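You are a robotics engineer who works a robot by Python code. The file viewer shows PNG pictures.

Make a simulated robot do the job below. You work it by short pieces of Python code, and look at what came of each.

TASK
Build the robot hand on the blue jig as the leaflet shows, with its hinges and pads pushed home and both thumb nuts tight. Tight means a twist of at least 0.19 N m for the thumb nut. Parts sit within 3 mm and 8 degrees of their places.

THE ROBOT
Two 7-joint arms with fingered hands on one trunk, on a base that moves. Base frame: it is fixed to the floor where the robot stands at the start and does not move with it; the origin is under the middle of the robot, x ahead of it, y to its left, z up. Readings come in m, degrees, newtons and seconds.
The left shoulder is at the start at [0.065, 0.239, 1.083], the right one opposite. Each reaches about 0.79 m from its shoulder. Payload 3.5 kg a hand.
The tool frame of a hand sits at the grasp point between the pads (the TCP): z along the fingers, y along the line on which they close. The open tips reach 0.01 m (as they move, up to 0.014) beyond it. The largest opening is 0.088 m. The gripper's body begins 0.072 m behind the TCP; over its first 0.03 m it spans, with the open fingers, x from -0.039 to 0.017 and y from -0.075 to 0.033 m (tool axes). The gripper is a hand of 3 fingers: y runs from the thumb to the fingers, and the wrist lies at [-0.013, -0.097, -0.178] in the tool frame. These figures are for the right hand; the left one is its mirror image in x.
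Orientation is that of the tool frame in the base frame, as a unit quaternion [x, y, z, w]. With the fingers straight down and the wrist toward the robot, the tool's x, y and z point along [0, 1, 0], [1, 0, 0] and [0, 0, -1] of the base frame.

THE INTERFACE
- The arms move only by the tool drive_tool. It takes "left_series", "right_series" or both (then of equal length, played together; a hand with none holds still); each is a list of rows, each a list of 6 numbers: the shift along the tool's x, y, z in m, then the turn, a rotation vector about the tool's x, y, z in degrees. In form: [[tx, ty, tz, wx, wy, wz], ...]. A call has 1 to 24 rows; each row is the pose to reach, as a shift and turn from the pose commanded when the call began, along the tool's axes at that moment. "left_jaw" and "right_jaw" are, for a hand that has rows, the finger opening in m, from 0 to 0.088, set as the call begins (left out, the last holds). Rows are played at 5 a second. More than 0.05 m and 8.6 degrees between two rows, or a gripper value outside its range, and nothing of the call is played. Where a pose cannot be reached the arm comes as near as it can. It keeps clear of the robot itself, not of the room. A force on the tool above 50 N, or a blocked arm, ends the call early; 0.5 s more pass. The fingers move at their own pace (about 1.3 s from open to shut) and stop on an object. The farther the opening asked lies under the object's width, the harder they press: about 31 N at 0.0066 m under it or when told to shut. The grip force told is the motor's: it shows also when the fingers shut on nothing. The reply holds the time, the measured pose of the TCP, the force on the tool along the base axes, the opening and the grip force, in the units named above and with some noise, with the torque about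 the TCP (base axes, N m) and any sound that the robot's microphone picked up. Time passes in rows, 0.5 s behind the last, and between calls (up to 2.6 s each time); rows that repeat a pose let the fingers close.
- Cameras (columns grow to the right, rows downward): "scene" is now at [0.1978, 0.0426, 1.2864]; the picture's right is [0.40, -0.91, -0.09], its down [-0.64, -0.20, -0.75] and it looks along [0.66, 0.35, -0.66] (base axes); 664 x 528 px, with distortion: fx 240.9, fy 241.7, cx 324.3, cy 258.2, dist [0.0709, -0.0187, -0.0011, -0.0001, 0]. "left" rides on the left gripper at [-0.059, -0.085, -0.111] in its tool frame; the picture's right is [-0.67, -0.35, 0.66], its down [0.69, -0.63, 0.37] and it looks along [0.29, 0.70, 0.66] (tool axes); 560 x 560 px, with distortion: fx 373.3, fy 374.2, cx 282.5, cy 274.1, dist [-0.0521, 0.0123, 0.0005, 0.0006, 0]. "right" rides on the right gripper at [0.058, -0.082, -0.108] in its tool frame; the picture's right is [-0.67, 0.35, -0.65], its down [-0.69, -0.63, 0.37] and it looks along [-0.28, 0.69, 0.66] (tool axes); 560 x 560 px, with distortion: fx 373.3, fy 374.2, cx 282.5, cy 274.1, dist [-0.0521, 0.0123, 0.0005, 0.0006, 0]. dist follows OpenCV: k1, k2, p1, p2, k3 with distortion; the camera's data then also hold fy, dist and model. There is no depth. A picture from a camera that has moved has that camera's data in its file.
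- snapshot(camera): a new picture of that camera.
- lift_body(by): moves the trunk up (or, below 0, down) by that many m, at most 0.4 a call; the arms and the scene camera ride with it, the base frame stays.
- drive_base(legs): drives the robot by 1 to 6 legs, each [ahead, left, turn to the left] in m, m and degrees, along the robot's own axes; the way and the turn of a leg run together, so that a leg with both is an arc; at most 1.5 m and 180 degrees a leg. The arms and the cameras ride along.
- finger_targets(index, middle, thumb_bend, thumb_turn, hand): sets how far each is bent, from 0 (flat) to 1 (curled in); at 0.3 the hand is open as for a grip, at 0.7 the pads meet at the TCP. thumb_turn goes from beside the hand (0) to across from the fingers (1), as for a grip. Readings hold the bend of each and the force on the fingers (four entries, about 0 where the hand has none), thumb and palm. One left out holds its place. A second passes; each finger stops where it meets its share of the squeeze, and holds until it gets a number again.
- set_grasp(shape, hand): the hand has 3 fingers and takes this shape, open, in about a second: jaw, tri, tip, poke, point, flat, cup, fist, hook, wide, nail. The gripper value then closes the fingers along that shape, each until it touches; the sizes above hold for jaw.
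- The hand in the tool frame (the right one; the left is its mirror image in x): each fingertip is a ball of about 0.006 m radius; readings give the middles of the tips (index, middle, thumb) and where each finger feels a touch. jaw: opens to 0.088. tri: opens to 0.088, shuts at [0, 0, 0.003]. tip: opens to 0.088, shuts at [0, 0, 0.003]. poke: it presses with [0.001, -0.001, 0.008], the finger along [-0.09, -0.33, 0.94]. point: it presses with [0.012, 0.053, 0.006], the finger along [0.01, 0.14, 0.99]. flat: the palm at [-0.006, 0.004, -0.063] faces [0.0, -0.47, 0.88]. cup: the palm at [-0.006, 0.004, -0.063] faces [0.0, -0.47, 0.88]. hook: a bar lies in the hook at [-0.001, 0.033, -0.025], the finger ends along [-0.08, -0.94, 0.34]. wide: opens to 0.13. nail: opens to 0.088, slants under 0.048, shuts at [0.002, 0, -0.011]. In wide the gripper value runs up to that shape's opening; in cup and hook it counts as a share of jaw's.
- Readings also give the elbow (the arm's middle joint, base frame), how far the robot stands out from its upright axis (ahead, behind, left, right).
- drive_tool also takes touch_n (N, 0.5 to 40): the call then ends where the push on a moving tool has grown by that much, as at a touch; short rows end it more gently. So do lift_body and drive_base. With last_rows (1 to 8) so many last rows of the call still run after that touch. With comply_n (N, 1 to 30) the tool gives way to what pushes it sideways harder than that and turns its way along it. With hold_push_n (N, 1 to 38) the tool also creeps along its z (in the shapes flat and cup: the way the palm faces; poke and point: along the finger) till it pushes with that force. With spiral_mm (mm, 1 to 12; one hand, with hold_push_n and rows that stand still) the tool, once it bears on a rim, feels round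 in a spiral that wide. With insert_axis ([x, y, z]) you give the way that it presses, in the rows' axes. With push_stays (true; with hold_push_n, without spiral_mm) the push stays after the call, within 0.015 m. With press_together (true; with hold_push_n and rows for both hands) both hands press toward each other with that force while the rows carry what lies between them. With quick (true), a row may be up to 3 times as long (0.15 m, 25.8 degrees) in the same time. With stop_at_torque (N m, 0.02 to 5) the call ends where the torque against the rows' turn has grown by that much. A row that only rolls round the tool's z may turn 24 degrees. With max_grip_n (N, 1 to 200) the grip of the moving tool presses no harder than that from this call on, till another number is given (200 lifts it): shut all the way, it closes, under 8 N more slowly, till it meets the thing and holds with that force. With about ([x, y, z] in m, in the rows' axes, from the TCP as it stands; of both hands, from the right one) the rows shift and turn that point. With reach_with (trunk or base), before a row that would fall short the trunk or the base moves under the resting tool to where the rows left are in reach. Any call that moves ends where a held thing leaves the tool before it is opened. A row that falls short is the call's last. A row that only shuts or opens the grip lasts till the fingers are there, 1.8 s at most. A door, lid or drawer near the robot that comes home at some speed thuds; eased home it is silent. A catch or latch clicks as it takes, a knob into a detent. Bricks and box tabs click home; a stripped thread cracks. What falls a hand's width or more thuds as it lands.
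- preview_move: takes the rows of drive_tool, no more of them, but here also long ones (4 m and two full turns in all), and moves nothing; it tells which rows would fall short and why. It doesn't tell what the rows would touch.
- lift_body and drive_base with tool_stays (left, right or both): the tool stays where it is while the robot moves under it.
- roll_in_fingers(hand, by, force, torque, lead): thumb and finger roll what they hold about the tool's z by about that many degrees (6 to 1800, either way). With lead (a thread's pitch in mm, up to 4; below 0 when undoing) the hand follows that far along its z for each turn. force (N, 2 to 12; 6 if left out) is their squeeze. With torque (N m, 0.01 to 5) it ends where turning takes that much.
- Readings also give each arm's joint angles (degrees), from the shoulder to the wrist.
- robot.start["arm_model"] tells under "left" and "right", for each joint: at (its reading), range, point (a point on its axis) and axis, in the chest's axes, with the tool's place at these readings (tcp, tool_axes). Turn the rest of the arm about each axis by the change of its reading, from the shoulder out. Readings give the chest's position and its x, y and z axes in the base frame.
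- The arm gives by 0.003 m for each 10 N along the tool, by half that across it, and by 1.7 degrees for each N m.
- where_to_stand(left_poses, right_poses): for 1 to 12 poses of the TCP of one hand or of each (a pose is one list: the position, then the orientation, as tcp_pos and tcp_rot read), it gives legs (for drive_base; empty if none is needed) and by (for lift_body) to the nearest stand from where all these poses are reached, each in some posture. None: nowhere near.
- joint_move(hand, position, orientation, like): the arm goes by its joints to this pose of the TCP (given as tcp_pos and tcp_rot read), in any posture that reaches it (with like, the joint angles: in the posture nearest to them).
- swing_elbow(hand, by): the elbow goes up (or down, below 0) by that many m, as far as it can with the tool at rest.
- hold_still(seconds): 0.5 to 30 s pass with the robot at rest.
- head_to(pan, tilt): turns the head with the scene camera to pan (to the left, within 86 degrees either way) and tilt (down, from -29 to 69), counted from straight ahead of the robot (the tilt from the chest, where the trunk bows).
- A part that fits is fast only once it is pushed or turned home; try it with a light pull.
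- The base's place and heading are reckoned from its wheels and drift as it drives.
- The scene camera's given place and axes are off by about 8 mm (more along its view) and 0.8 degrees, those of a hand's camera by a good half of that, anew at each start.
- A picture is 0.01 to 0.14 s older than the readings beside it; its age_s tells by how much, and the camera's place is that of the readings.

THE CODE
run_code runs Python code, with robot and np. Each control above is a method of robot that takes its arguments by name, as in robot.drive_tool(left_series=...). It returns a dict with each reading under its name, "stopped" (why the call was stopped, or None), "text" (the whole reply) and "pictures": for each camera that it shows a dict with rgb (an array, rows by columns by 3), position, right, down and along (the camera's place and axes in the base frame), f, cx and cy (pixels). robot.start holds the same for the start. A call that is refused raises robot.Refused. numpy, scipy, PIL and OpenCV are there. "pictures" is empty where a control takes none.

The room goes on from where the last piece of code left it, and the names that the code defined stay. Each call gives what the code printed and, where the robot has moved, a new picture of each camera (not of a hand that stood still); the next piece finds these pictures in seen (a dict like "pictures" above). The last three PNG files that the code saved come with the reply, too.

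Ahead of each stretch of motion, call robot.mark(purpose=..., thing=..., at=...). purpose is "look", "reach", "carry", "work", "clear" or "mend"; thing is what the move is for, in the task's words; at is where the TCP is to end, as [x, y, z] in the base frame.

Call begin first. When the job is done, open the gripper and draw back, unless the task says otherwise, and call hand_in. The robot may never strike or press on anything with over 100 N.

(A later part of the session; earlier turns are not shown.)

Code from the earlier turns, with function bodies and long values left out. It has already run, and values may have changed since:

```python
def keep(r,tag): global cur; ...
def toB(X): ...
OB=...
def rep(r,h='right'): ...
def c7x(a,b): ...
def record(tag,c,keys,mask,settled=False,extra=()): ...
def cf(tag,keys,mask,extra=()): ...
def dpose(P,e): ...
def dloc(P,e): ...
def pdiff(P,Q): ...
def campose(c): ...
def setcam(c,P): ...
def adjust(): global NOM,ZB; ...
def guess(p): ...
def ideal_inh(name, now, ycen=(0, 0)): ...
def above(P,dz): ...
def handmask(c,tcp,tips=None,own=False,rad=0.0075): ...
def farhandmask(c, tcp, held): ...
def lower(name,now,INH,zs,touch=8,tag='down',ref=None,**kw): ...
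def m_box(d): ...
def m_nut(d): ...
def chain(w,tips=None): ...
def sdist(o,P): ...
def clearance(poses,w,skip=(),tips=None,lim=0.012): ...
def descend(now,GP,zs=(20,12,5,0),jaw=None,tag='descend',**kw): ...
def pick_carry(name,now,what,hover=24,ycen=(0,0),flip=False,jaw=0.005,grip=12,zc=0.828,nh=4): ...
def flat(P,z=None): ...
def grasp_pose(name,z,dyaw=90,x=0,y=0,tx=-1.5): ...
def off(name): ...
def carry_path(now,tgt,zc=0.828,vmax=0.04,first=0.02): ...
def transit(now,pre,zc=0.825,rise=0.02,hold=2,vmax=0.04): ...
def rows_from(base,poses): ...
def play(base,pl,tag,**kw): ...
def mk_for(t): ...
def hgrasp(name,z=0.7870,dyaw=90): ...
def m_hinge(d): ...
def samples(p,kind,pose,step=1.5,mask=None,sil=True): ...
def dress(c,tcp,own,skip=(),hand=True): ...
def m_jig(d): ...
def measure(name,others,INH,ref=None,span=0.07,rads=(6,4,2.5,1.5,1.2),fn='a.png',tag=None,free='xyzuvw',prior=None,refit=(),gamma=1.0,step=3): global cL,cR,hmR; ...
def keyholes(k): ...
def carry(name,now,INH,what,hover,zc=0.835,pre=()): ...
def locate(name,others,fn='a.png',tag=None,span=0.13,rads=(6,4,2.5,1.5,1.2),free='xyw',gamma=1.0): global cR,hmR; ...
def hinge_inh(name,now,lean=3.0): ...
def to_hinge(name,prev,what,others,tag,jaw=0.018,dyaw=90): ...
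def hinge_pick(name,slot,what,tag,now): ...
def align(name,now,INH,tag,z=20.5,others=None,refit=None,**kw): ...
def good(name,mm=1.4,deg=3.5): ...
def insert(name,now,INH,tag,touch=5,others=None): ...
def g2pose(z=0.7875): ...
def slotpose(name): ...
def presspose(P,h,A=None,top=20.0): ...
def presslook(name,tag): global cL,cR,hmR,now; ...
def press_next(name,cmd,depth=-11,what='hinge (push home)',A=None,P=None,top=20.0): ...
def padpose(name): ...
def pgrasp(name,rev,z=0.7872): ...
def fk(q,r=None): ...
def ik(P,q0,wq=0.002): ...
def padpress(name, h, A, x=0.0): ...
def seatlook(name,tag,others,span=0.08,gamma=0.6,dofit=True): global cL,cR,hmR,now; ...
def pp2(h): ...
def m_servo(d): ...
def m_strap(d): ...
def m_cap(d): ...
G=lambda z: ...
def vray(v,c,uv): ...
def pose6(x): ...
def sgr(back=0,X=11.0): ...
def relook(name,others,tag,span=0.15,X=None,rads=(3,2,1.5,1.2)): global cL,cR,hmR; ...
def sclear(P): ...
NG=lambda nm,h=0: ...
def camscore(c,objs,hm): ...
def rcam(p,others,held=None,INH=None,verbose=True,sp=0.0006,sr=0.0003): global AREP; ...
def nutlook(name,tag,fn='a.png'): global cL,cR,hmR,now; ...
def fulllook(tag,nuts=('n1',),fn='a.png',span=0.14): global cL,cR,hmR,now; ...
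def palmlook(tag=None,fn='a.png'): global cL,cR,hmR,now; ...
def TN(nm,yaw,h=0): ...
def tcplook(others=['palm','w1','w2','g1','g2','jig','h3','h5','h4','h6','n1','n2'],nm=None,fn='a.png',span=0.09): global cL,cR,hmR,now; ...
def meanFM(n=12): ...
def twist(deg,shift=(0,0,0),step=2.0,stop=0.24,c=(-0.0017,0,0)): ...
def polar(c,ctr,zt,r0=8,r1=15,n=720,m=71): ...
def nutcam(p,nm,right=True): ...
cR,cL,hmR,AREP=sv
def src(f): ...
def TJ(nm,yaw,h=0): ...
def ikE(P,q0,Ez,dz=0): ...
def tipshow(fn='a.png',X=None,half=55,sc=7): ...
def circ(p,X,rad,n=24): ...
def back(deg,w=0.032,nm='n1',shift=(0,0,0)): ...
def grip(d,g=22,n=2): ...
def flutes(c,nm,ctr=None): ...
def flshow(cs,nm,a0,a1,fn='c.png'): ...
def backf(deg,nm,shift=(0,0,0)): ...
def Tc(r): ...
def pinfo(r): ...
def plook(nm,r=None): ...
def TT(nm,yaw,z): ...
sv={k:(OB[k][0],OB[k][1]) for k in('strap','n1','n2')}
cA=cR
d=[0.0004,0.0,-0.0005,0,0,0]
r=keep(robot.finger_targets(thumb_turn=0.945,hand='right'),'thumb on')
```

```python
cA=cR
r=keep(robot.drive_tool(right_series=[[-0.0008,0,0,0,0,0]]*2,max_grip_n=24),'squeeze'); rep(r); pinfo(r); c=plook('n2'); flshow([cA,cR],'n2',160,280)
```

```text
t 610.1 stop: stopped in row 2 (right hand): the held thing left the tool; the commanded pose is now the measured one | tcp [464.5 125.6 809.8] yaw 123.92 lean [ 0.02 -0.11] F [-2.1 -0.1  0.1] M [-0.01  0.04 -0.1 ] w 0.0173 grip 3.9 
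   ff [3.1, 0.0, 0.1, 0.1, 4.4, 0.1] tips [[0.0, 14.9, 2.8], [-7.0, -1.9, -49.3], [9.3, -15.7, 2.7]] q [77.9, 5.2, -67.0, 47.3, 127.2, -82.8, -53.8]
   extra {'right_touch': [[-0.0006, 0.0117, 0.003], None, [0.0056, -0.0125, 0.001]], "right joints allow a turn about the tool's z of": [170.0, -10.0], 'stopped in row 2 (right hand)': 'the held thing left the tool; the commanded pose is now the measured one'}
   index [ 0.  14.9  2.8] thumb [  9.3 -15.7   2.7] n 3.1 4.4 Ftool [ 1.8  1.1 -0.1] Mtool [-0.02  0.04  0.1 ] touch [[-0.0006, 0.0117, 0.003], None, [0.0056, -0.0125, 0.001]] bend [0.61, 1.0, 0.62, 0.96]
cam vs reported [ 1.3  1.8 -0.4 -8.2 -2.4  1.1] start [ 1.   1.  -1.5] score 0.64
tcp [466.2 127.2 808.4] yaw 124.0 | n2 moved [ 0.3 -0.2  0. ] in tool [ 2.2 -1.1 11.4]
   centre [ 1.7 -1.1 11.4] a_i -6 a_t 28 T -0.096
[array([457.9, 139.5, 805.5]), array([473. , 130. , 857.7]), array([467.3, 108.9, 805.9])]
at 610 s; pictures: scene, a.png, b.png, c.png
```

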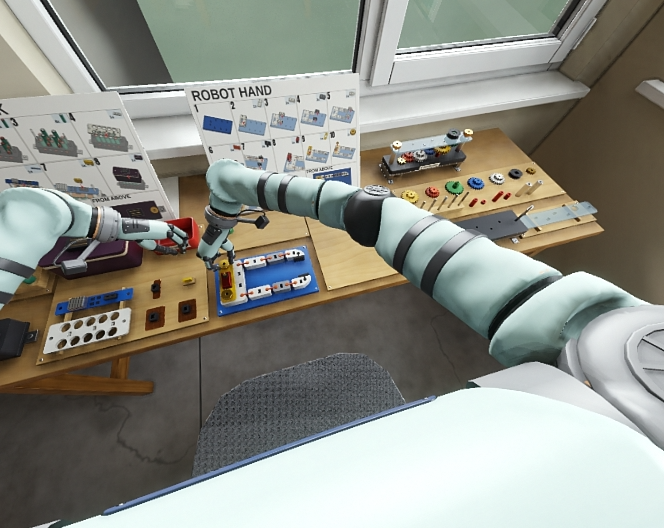

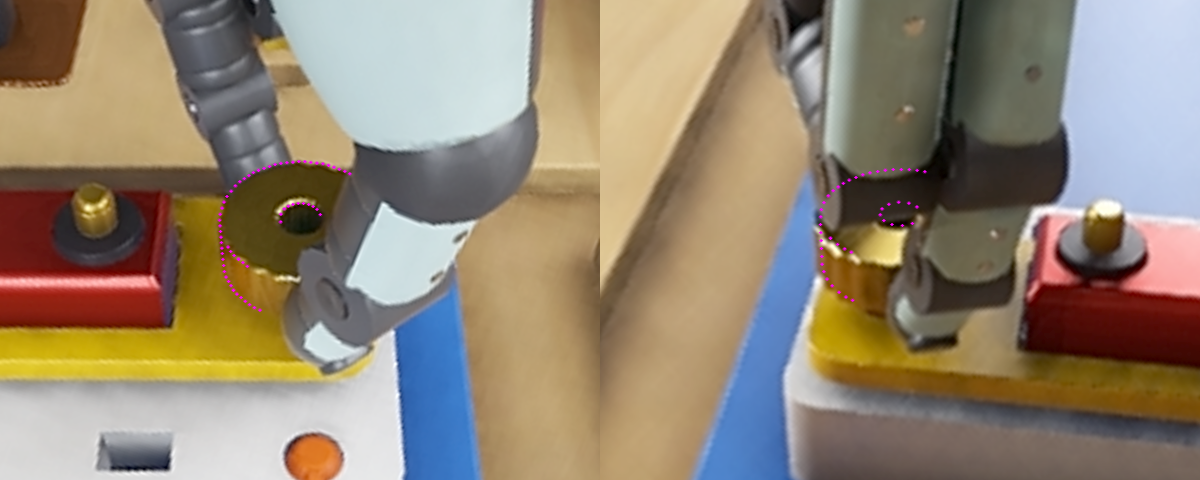

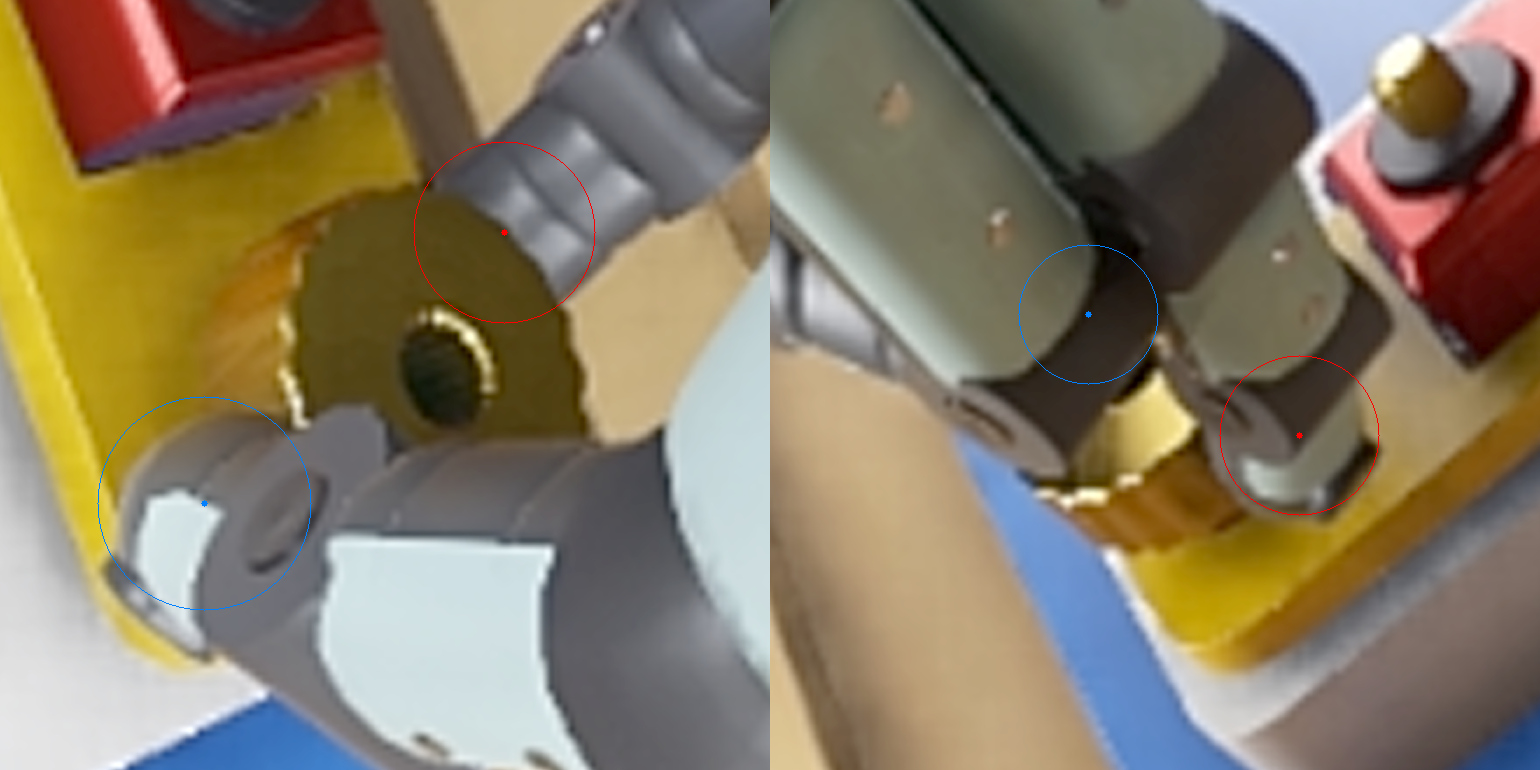

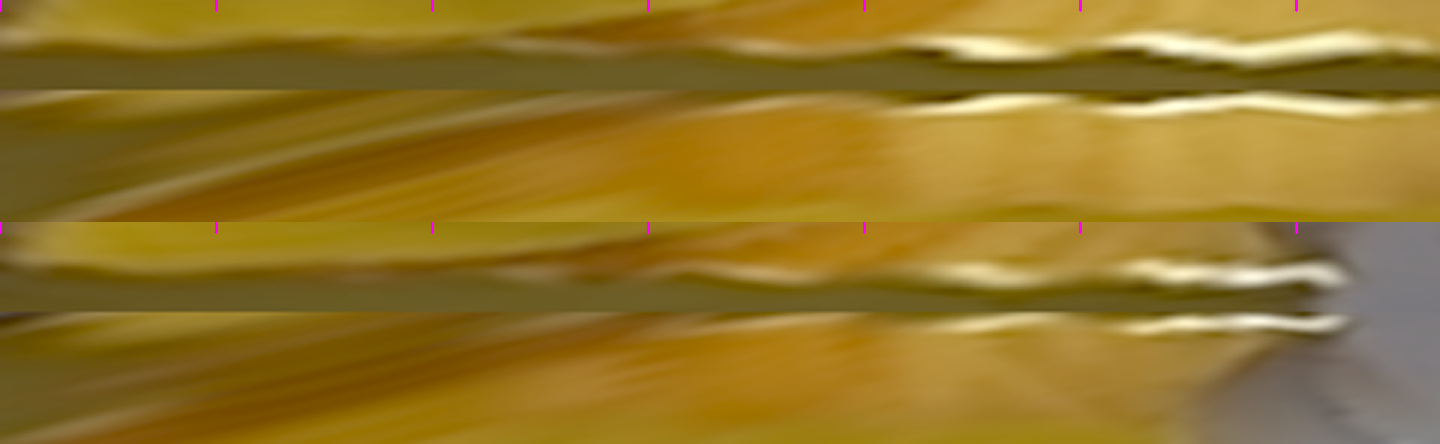

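```python
r=keep(robot.drive_tool(right_series=[[-0.0016,-0.0003,0,0,0,0],[-0.0026,-0.0003,0,0,0,0]],max_grip_n=24),'shift'); rep(r); pinfo(r); c=plook('n2')
```

```text
t 610.8 stop: None | tcp [466.9 126.  810.3] yaw 124.13 lean [0. 0.] F [-1.7 -1.5  0. ] M [-0.04  0.01  0.01] w 0.0166 grip 4.3 
   ff [4.1, 0.0, 0.0, 0.1, 4.9, 0.0] tips [[1.3, 15.8, 2.9], [-7.0, -1.9, -49.3], [9.5, -13.9, 2.2]] q [78.1, 4.5, -66.8, 45.9, 127.5, -83.3, -54.4]
   extra {'right_touch': [[0.001, 0.0116, 0.0033], None, [0.0083, -0.0095, 0.0018]], "right joints allow a turn about the tool's z of": [170.0, -10.0]}
   index [ 1.3 15.8  2.9] thumb [  9.5 -13.9   2.2] n 4.1 4.9 Ftool [ 2.2 -0.3  0. ] Mtool [ 0.03  0.03 -0.01] touch [[0.001, 0.0116, 0.0033], None, [0.0083, -0.0095, 0.0018]] bend [0.6, 1.0, 0.62, 0.95]
cam vs reported [  2.5   3.7   0.1 -18.8  -0.2   4. ] start [ 2.   1.  -1.5] score 0.53
tcp [467.7 128.4 807.4] yaw 124.3 | n2 moved [ 0.1 -0.3  0. ] in tool [ 4.3 -1.2 10.4]
   centre [ 3.8 -1.2 10.4] a_i -8 a_t 24 T 0.012
[array([457.7, 140.7, 804.3]), array([474.5, 131.8, 856.7]), array([467.7, 111.5, 805.6])]
at 611 s; pictures: scene, a.png, b.png
```

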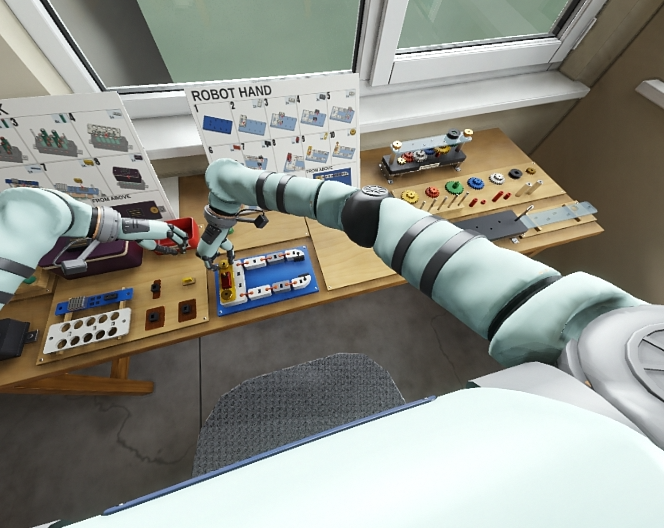

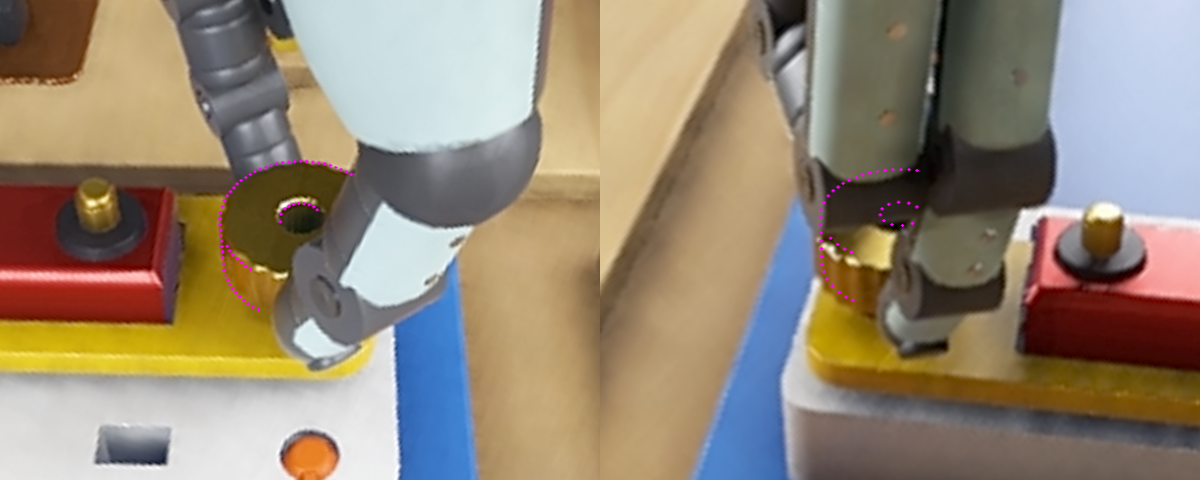

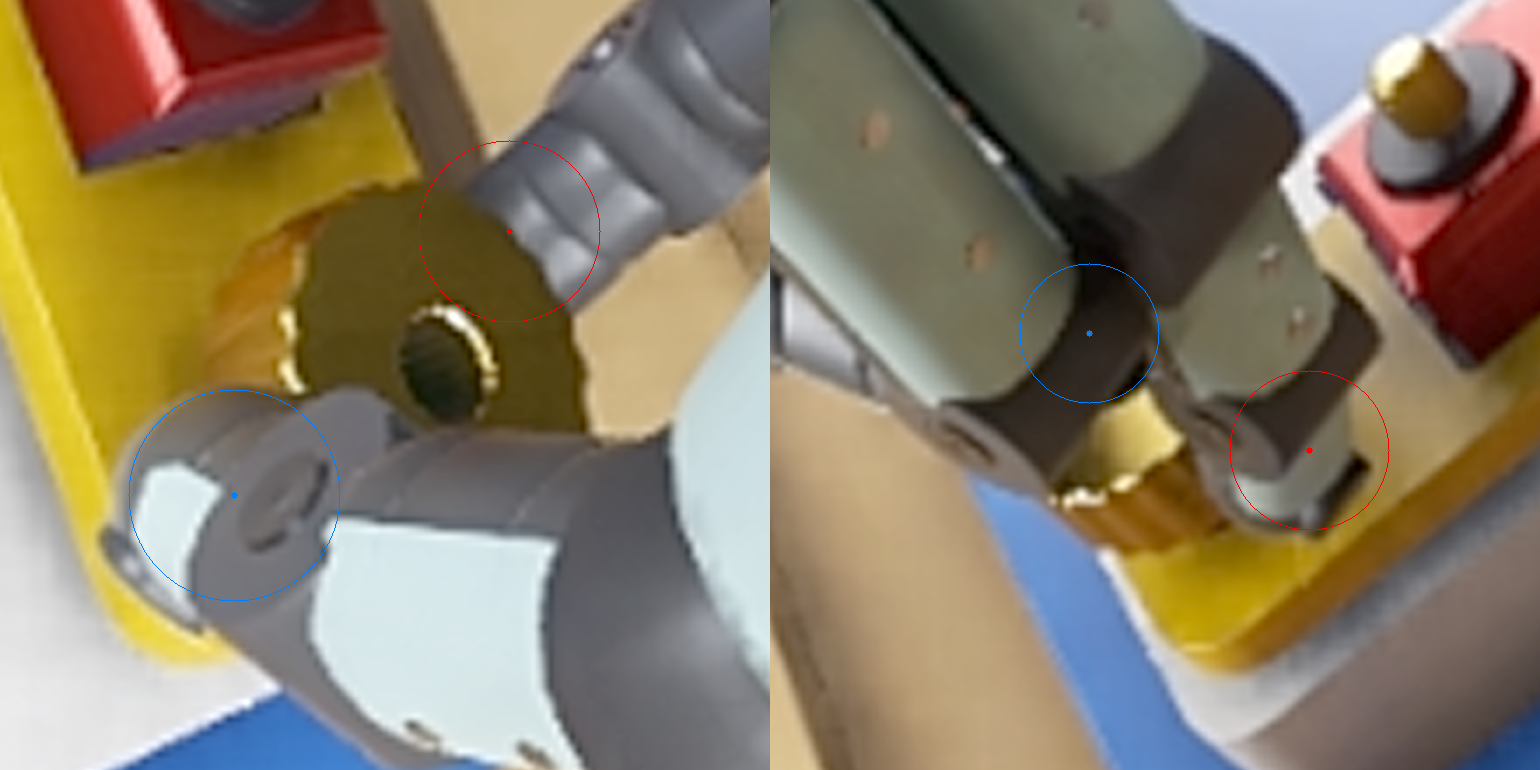

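```python
cA=cR
r=keep(robot.finger_targets(index=0.72,thumb_bend=0.72,hand='right'),'squeeze'); rep(r); pinfo(r); c=plook('n2'); flshow([cA,cR],'n2',150,270)
```

```text
t 611.7 stop: None | tcp [466.4 126.2 810.7] yaw 123.77 lean [-0.05 -0.36] F [-3.7 -4.7  2.8] M [-0.07  0.03 -0.05] w 0.0144 grip 9.5 
   ff [6.9, 0.0, 0.1, 0.0, 12.6, 0.0] tips [[5.0, 15.7, 4.4], [-7.0, -1.9, -49.3], [8.7, -13.5, 4.2]] q [78.2, 4.6, -66.8, 46.0, 127.5, -83.3, -54.1]
   extra {'left_mean force': [0.03, 0.06, 0.14], 'right_mean force': [-2.39, -4.27, 2.46], 'right_touch': [[0.0035, 0.0133, 0.0053], None, [0.0066, -0.0101, 0.0039]]}
   index [ 5.  15.7  4.4] thumb [  8.7 -13.5   4.2] n 6.9 12.6 Ftool [ 5.7 -1.9 -2.8] Mtool [0.04 0.06 0.05] touch [[0.0035, 0.0133, 0.0053], None, [0.0066, -0.0101, 0.0039]] bend [0.59, 1.0, 0.69, 0.97]
cam vs reported [  2.2   3.9   1.2 -18.2  -3.9   3.8] start [3.  0.  0.5] score 0.54
tcp [467.8 127.5 808.8] yaw 124.1 | n2 moved [0.  0.1 0. ] in tool [ 3.7 -0.1 11.8]
   centre [ 3.2 -0.1 11.8] a_i 7 a_t 22 T -0.056
[array([454.8, 137.6, 804.2]), array([474.5, 131. , 858.1]), array([468.2, 111.4, 805. ])]
at 612 s; pictures: scene, a.png, b.png, c.png
```

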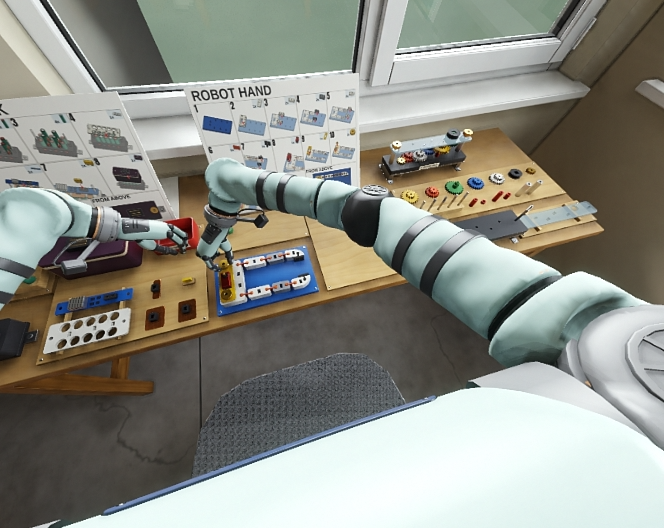

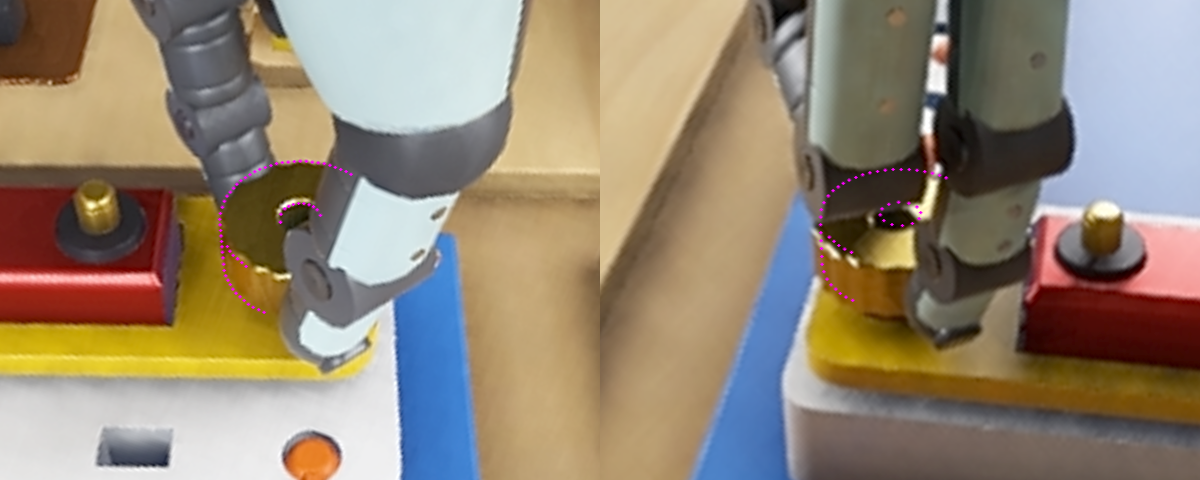

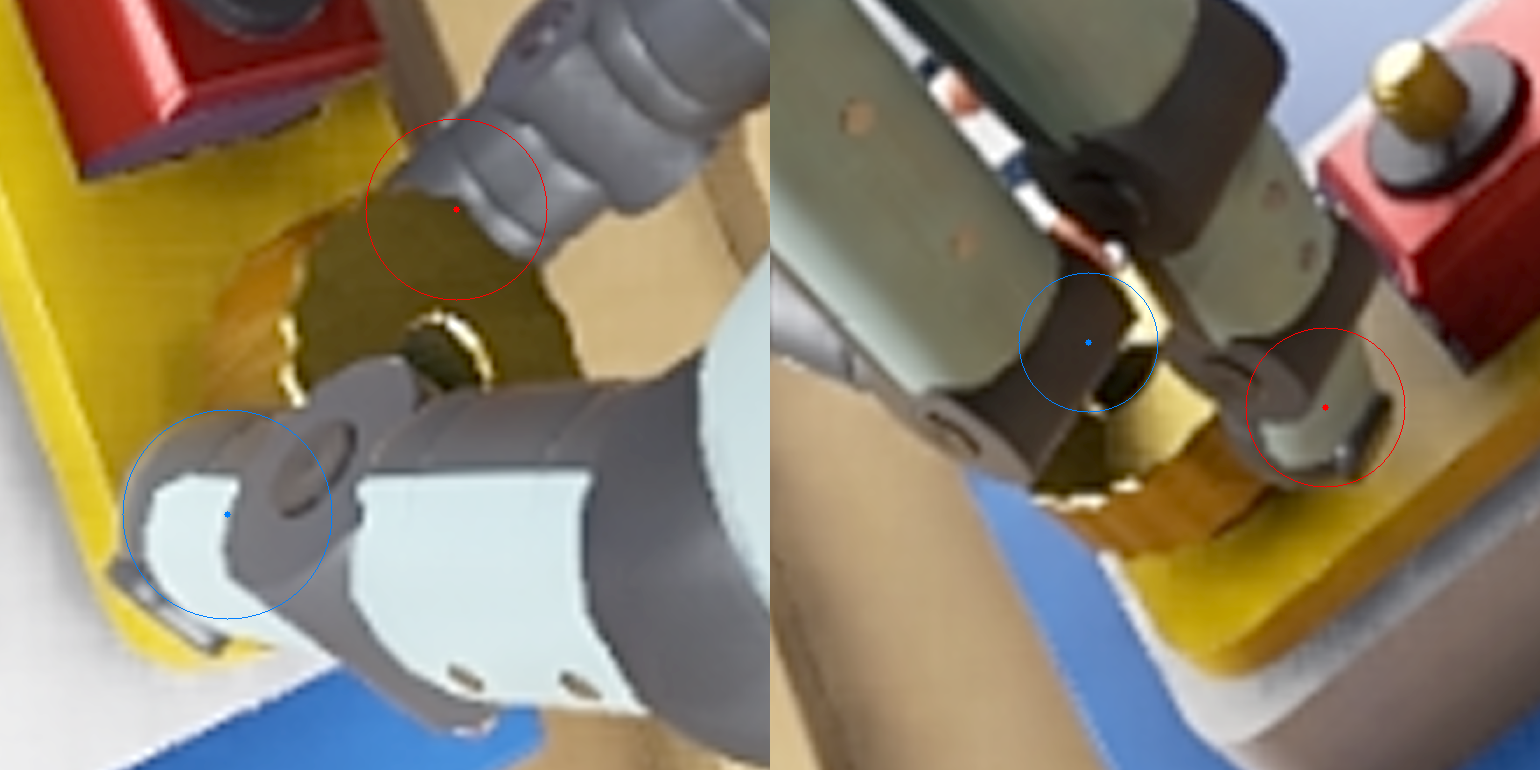

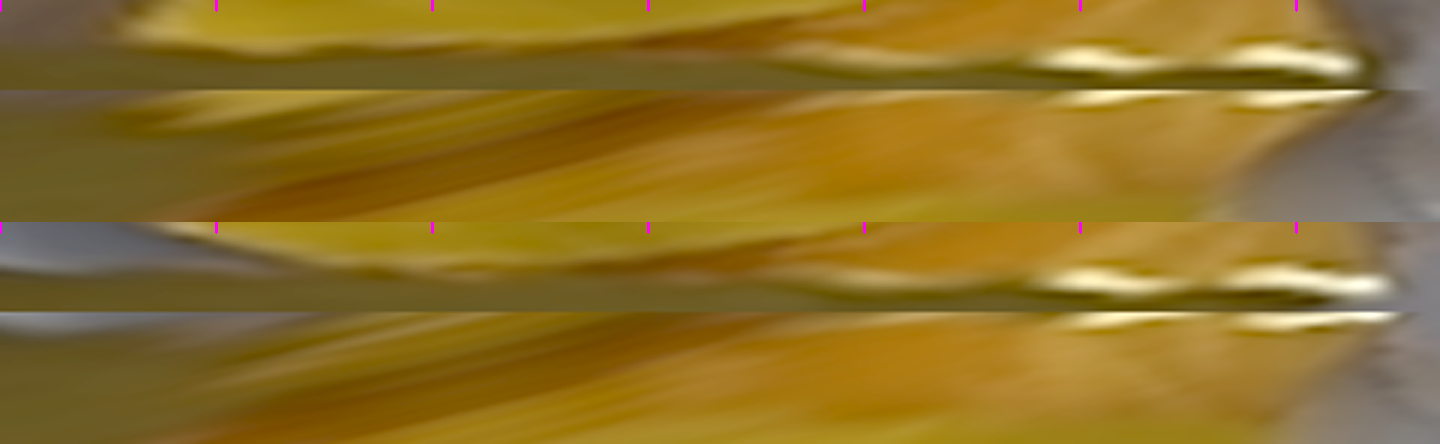

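```python
robot.mark(purpose="mend", thing="far thumb nut", at=list(toB(TT('n2',124,0.8085)[0])))
r=keep(robot.drive_tool(right_series=[[0.]*6,[0.0012,0,0,0,0,0]],right_jaw=0.032),'open'); rep(r); pinfo(r); c=plook('n2')
```

```text
t 613.3 stop: None | tcp [467.3 126.8 810.2] yaw 123.92 lean [ 0.04 -0.23] F [-0.4  0.8 -0.3] M [-0.04 -0.02 -0.02] w 0.0332 grip 0.1 
   ff [0.0, 0.0, 0.0, 0.1, 0.0, 0.1] tips [[-0.4, 22.2, 3.4], [-6.8, -2.2, -40.4], [-0.3, -22.4, 1.8]] q [78.2, 4.6, -66.8, 46.0, 127.4, -83.2, -54.3]
   extra {"right joints allow a turn about the tool's z of": [170.0, -10.0]}
   index [-0.4 22.2  3.4] thumb [ -0.3 -22.4   1.8] n 0.0 0.0 Ftool [-0.1  0.9  0.3] Mtool [0.04 0.   0.02] touch None bend [0.54, 0.93, 0.55, 1.0]
cam vs reported [  1.    1.7  -0.5 -10.6   0.1   1. ] start [ 1.   0.  -1.5] score 0.56
tcp [469.  128.5 808.5] yaw 124.1 | n2 moved [0.2 0.  0. ] in tool [ 5.1 -0.4 11.5]
   centre [ 4.6 -0.4 11.5] a_i -12 a_t -13 T -0.016
[array([456.9, 147. , 804.9]), array([475.8, 130.9, 848.9]), array([481.8, 110.1, 807. ])]
at 613 s; pictures: scene, right, a.png, b.png
```

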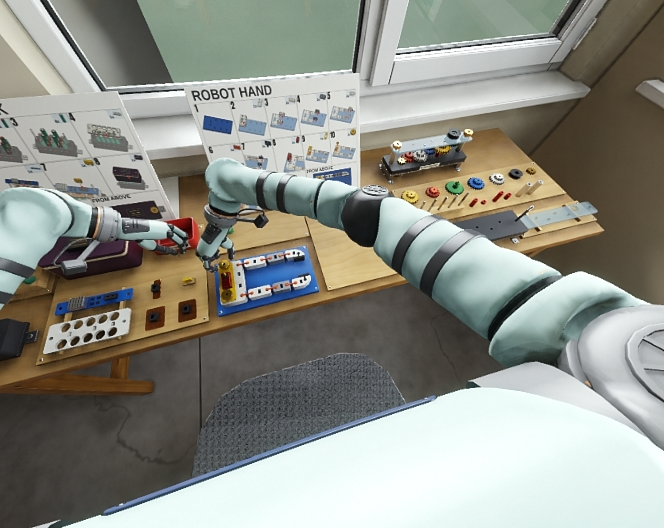

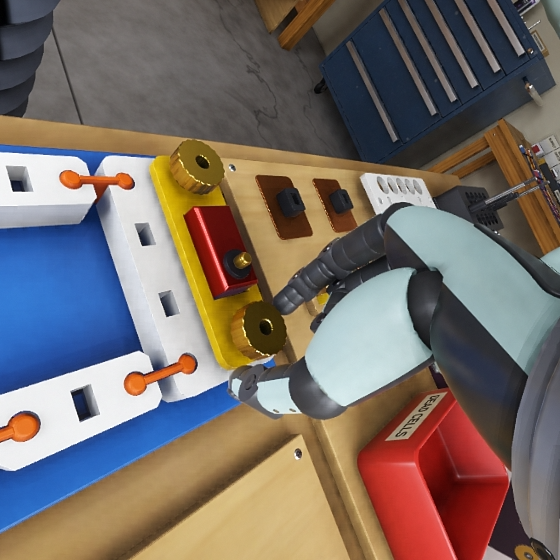

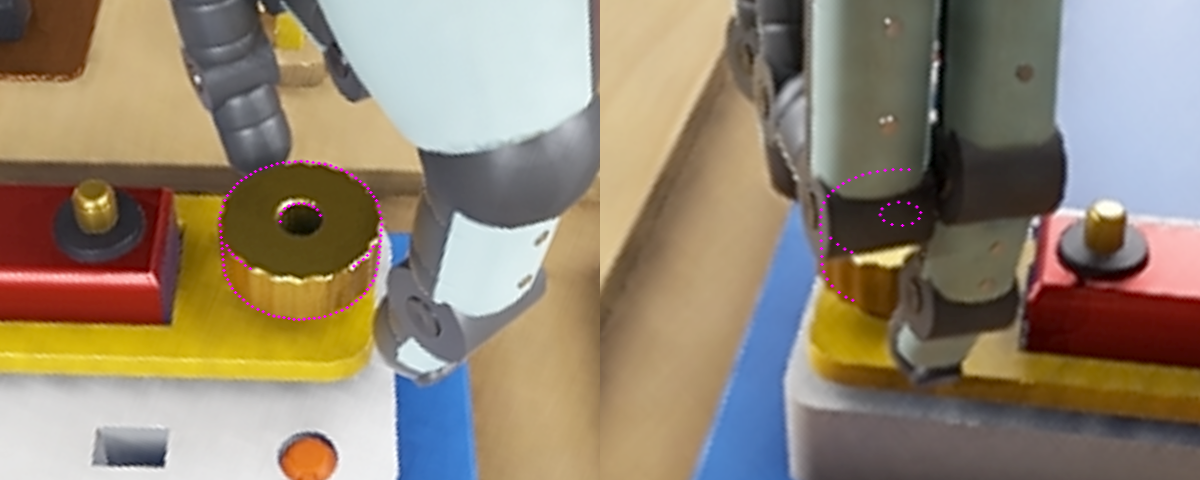

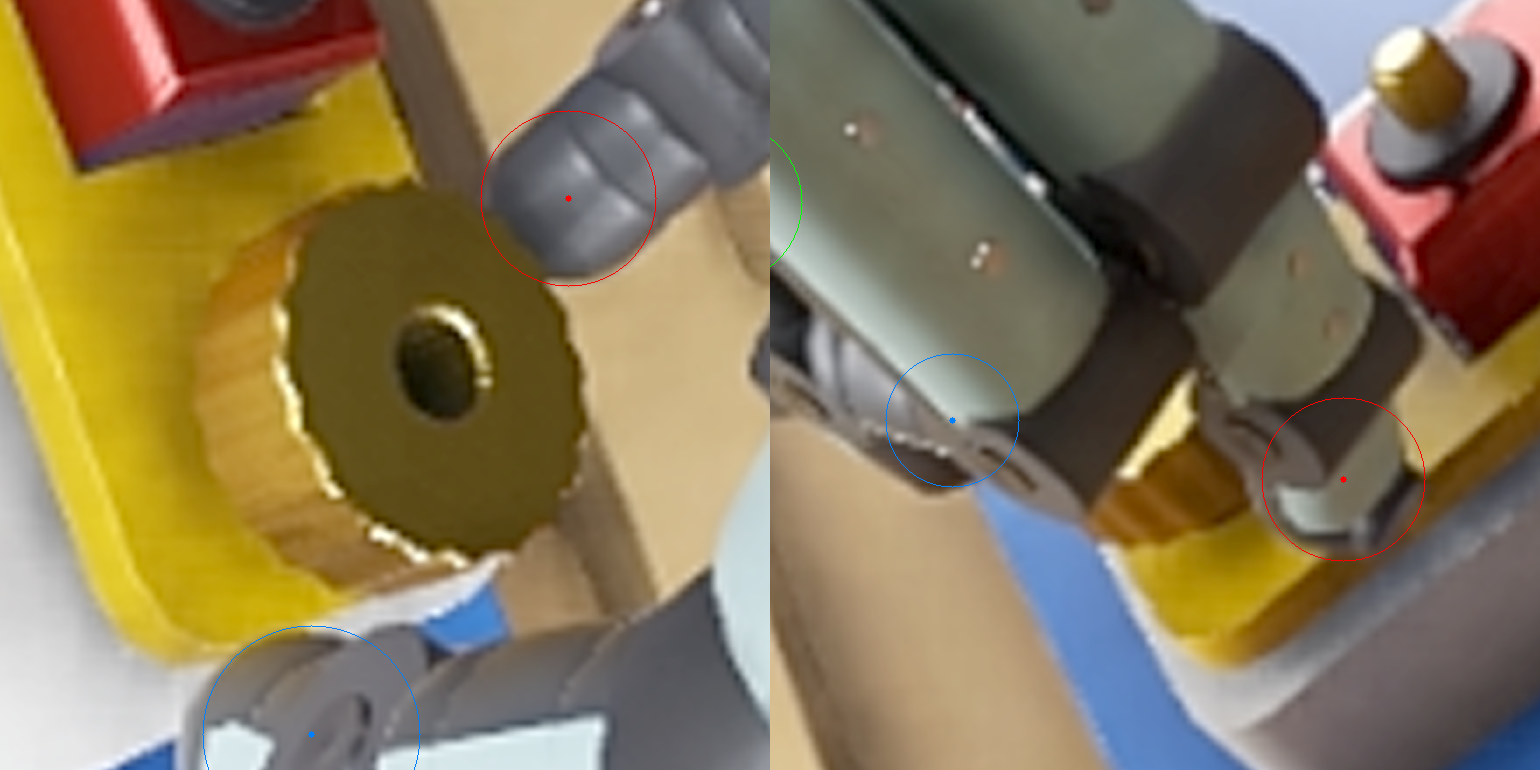

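```python
r=keep(robot.drive_tool(right_series=[[0.0028,0,0,0,0,0]]),'centre'); rep(r); pinfo(r); c=plook('n2')
```

```text
t 613.8 stop: None | tcp [465.4 124.3 810.5] yaw 123.92 lean [ 0.04 -0.23] F [ 0.2 -0.1 -0.4] M [ 0.03 -0.02 -0.02] w 0.0331 grip 0.1 
   ff [0.0, 0.0, 0.0, 0.0, 0.1, 0.0] tips [[-0.4, 22.2, 3.4], [-6.8, -2.2, -40.4], [-0.3, -22.4, 1.8]] q [77.7, 5.6, -67.1, 48.2, 126.9, -82.6, -53.4]
   extra {"right joints allow a turn about the tool's z of": [170.0, -10.0]}
   index [-0.4 22.2  3.4] thumb [ -0.3 -22.4   1.8] n 0.0 0.1 Ftool [-0.1 -0.2  0.4] Mtool [-0.01 -0.03  0.02] touch None bend [0.54, 0.93, 0.55, 1.0]
cam vs reported [ 3.5  1.4 -1.3 -8.6  0.   1.3] start [ 3.   0.  -1.5] score 0.55
tcp [465.9 126.5 808.4] yaw 124.1 | n2 moved [ 0.  -0.1  0. ] in tool [ 1.7 -0.6 11.4]
   centre [ 1.2 -0.6 11.4] a_i -4 a_t -4 T -0.020
[array([453.8, 145.1, 804.8]), array([472.7, 129. , 848.8]), array([478.7, 108.1, 806.9])]
at 614 s; pictures: scene, a.png, b.png
```

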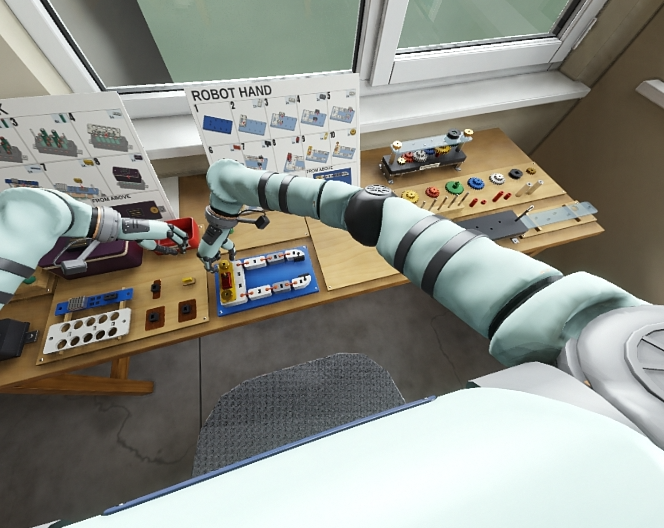

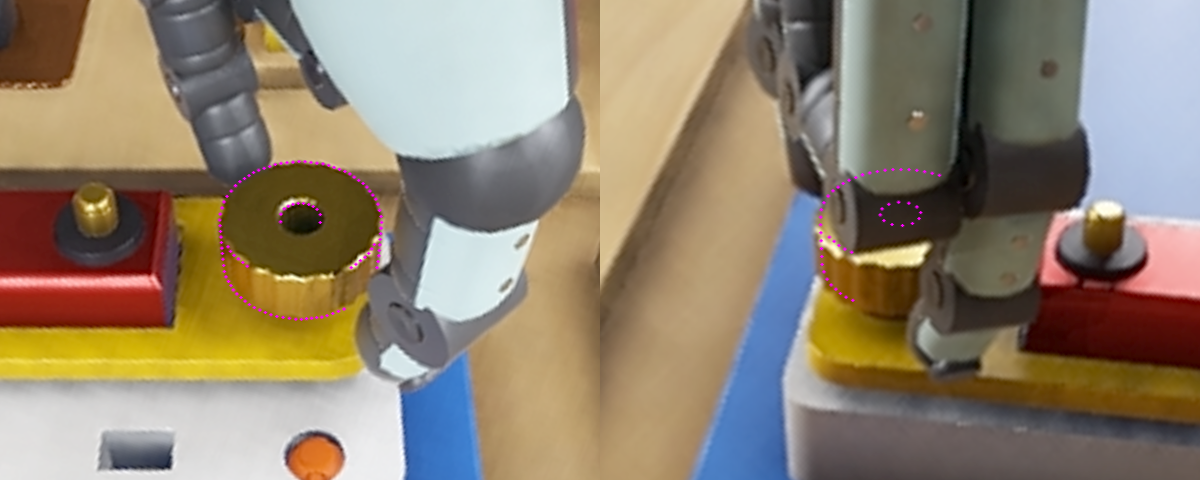

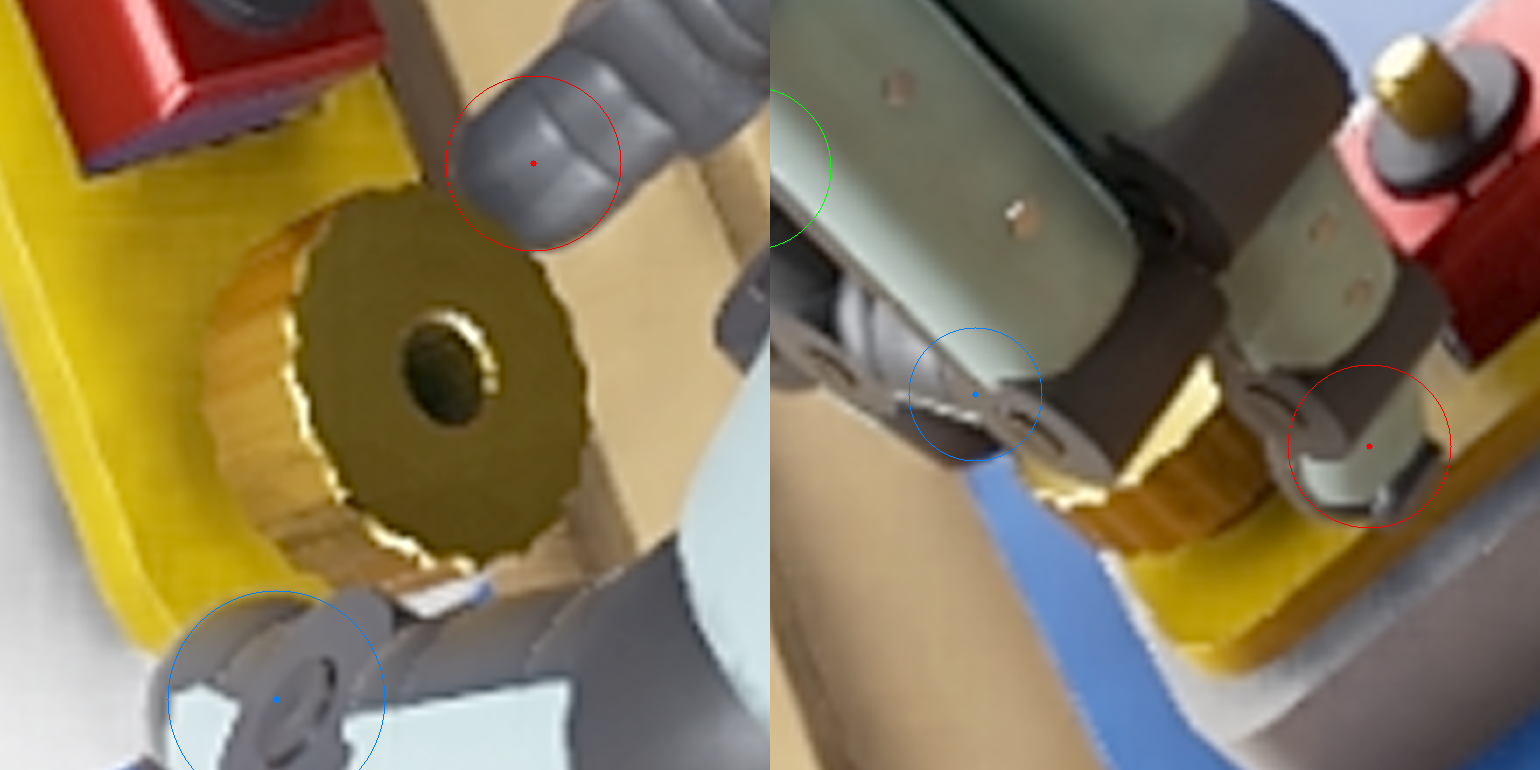

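```python
robot.mark(purpose="work", thing="far thumb nut", at=list(toB(TT('n2',80,0.8085)[0])))
r=keep(robot.drive_tool(right_series=[[0.]*6]*4,right_jaw=0.0,max_grip_n=25),'pinch'); rep(r); pinfo(r); c=plook('n2'); cA=cR
```

```text
t 615.7 stop: None | tcp [465.2 124.5 810.3] yaw 123.92 lean [-0.07 -0.25] F [-0.9  0.8  0.3] M [ 0.02 -0.   -0.01] w 0.0145 grip 25.0 
   ff [23.1, 0.1, 0.0, 0.1, 22.2, 0.0] tips [[1.1, 12.8, 3.2], [-6.5, -3.1, -46.9], [-0.8, -14.4, 1.6]] q [77.7, 5.6, -67.0, 48.1, 127.0, -82.7, -53.5]
   extra {'left_mean force': [0.03, -0.18, -0.11], 'right_mean force': [-0.42, 0.45, 0.26], 'right_touch': [[0.0004, 0.0098, 0.0036], None, [-0.0005, -0.0122, 0.0024]], "right joints allow a turn about the tool's z of": [170.0, -10.0]}
   index [ 1.1 12.8  3.2] thumb [ -0.8 -14.4   1.6] n 23.1 22.2 Ftool [ 0.3  1.2 -0.3] Mtool [-0.01 -0.01  0.01] touch [[0.0004, 0.0098, 0.0036], None, [-0.0005, -0.0122, 0.0024]] bend [0.63, 0.99, 0.61, 1.0]
cam vs reported [ 2.4  0.6 -1.  -2.4 -7.5  3.5] start [ 3.   0.  -1.5] score 0.61
tcp [465.4 126.8 809.1] yaw 124.2 | n2 moved [ 0.2 -0.1  0. ] in tool [ 1.4 -1.2 12. ]
   centre [ 0.9 -1.2 12. ] a_i 1 a_t -7 T -0.009
[array([457.3, 136.7, 805.8]), array([472.2, 128.1, 856. ]), array([474.2, 115.3, 807.6])]
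at 616 s; pictures: scene, right, a.png, b.png
```

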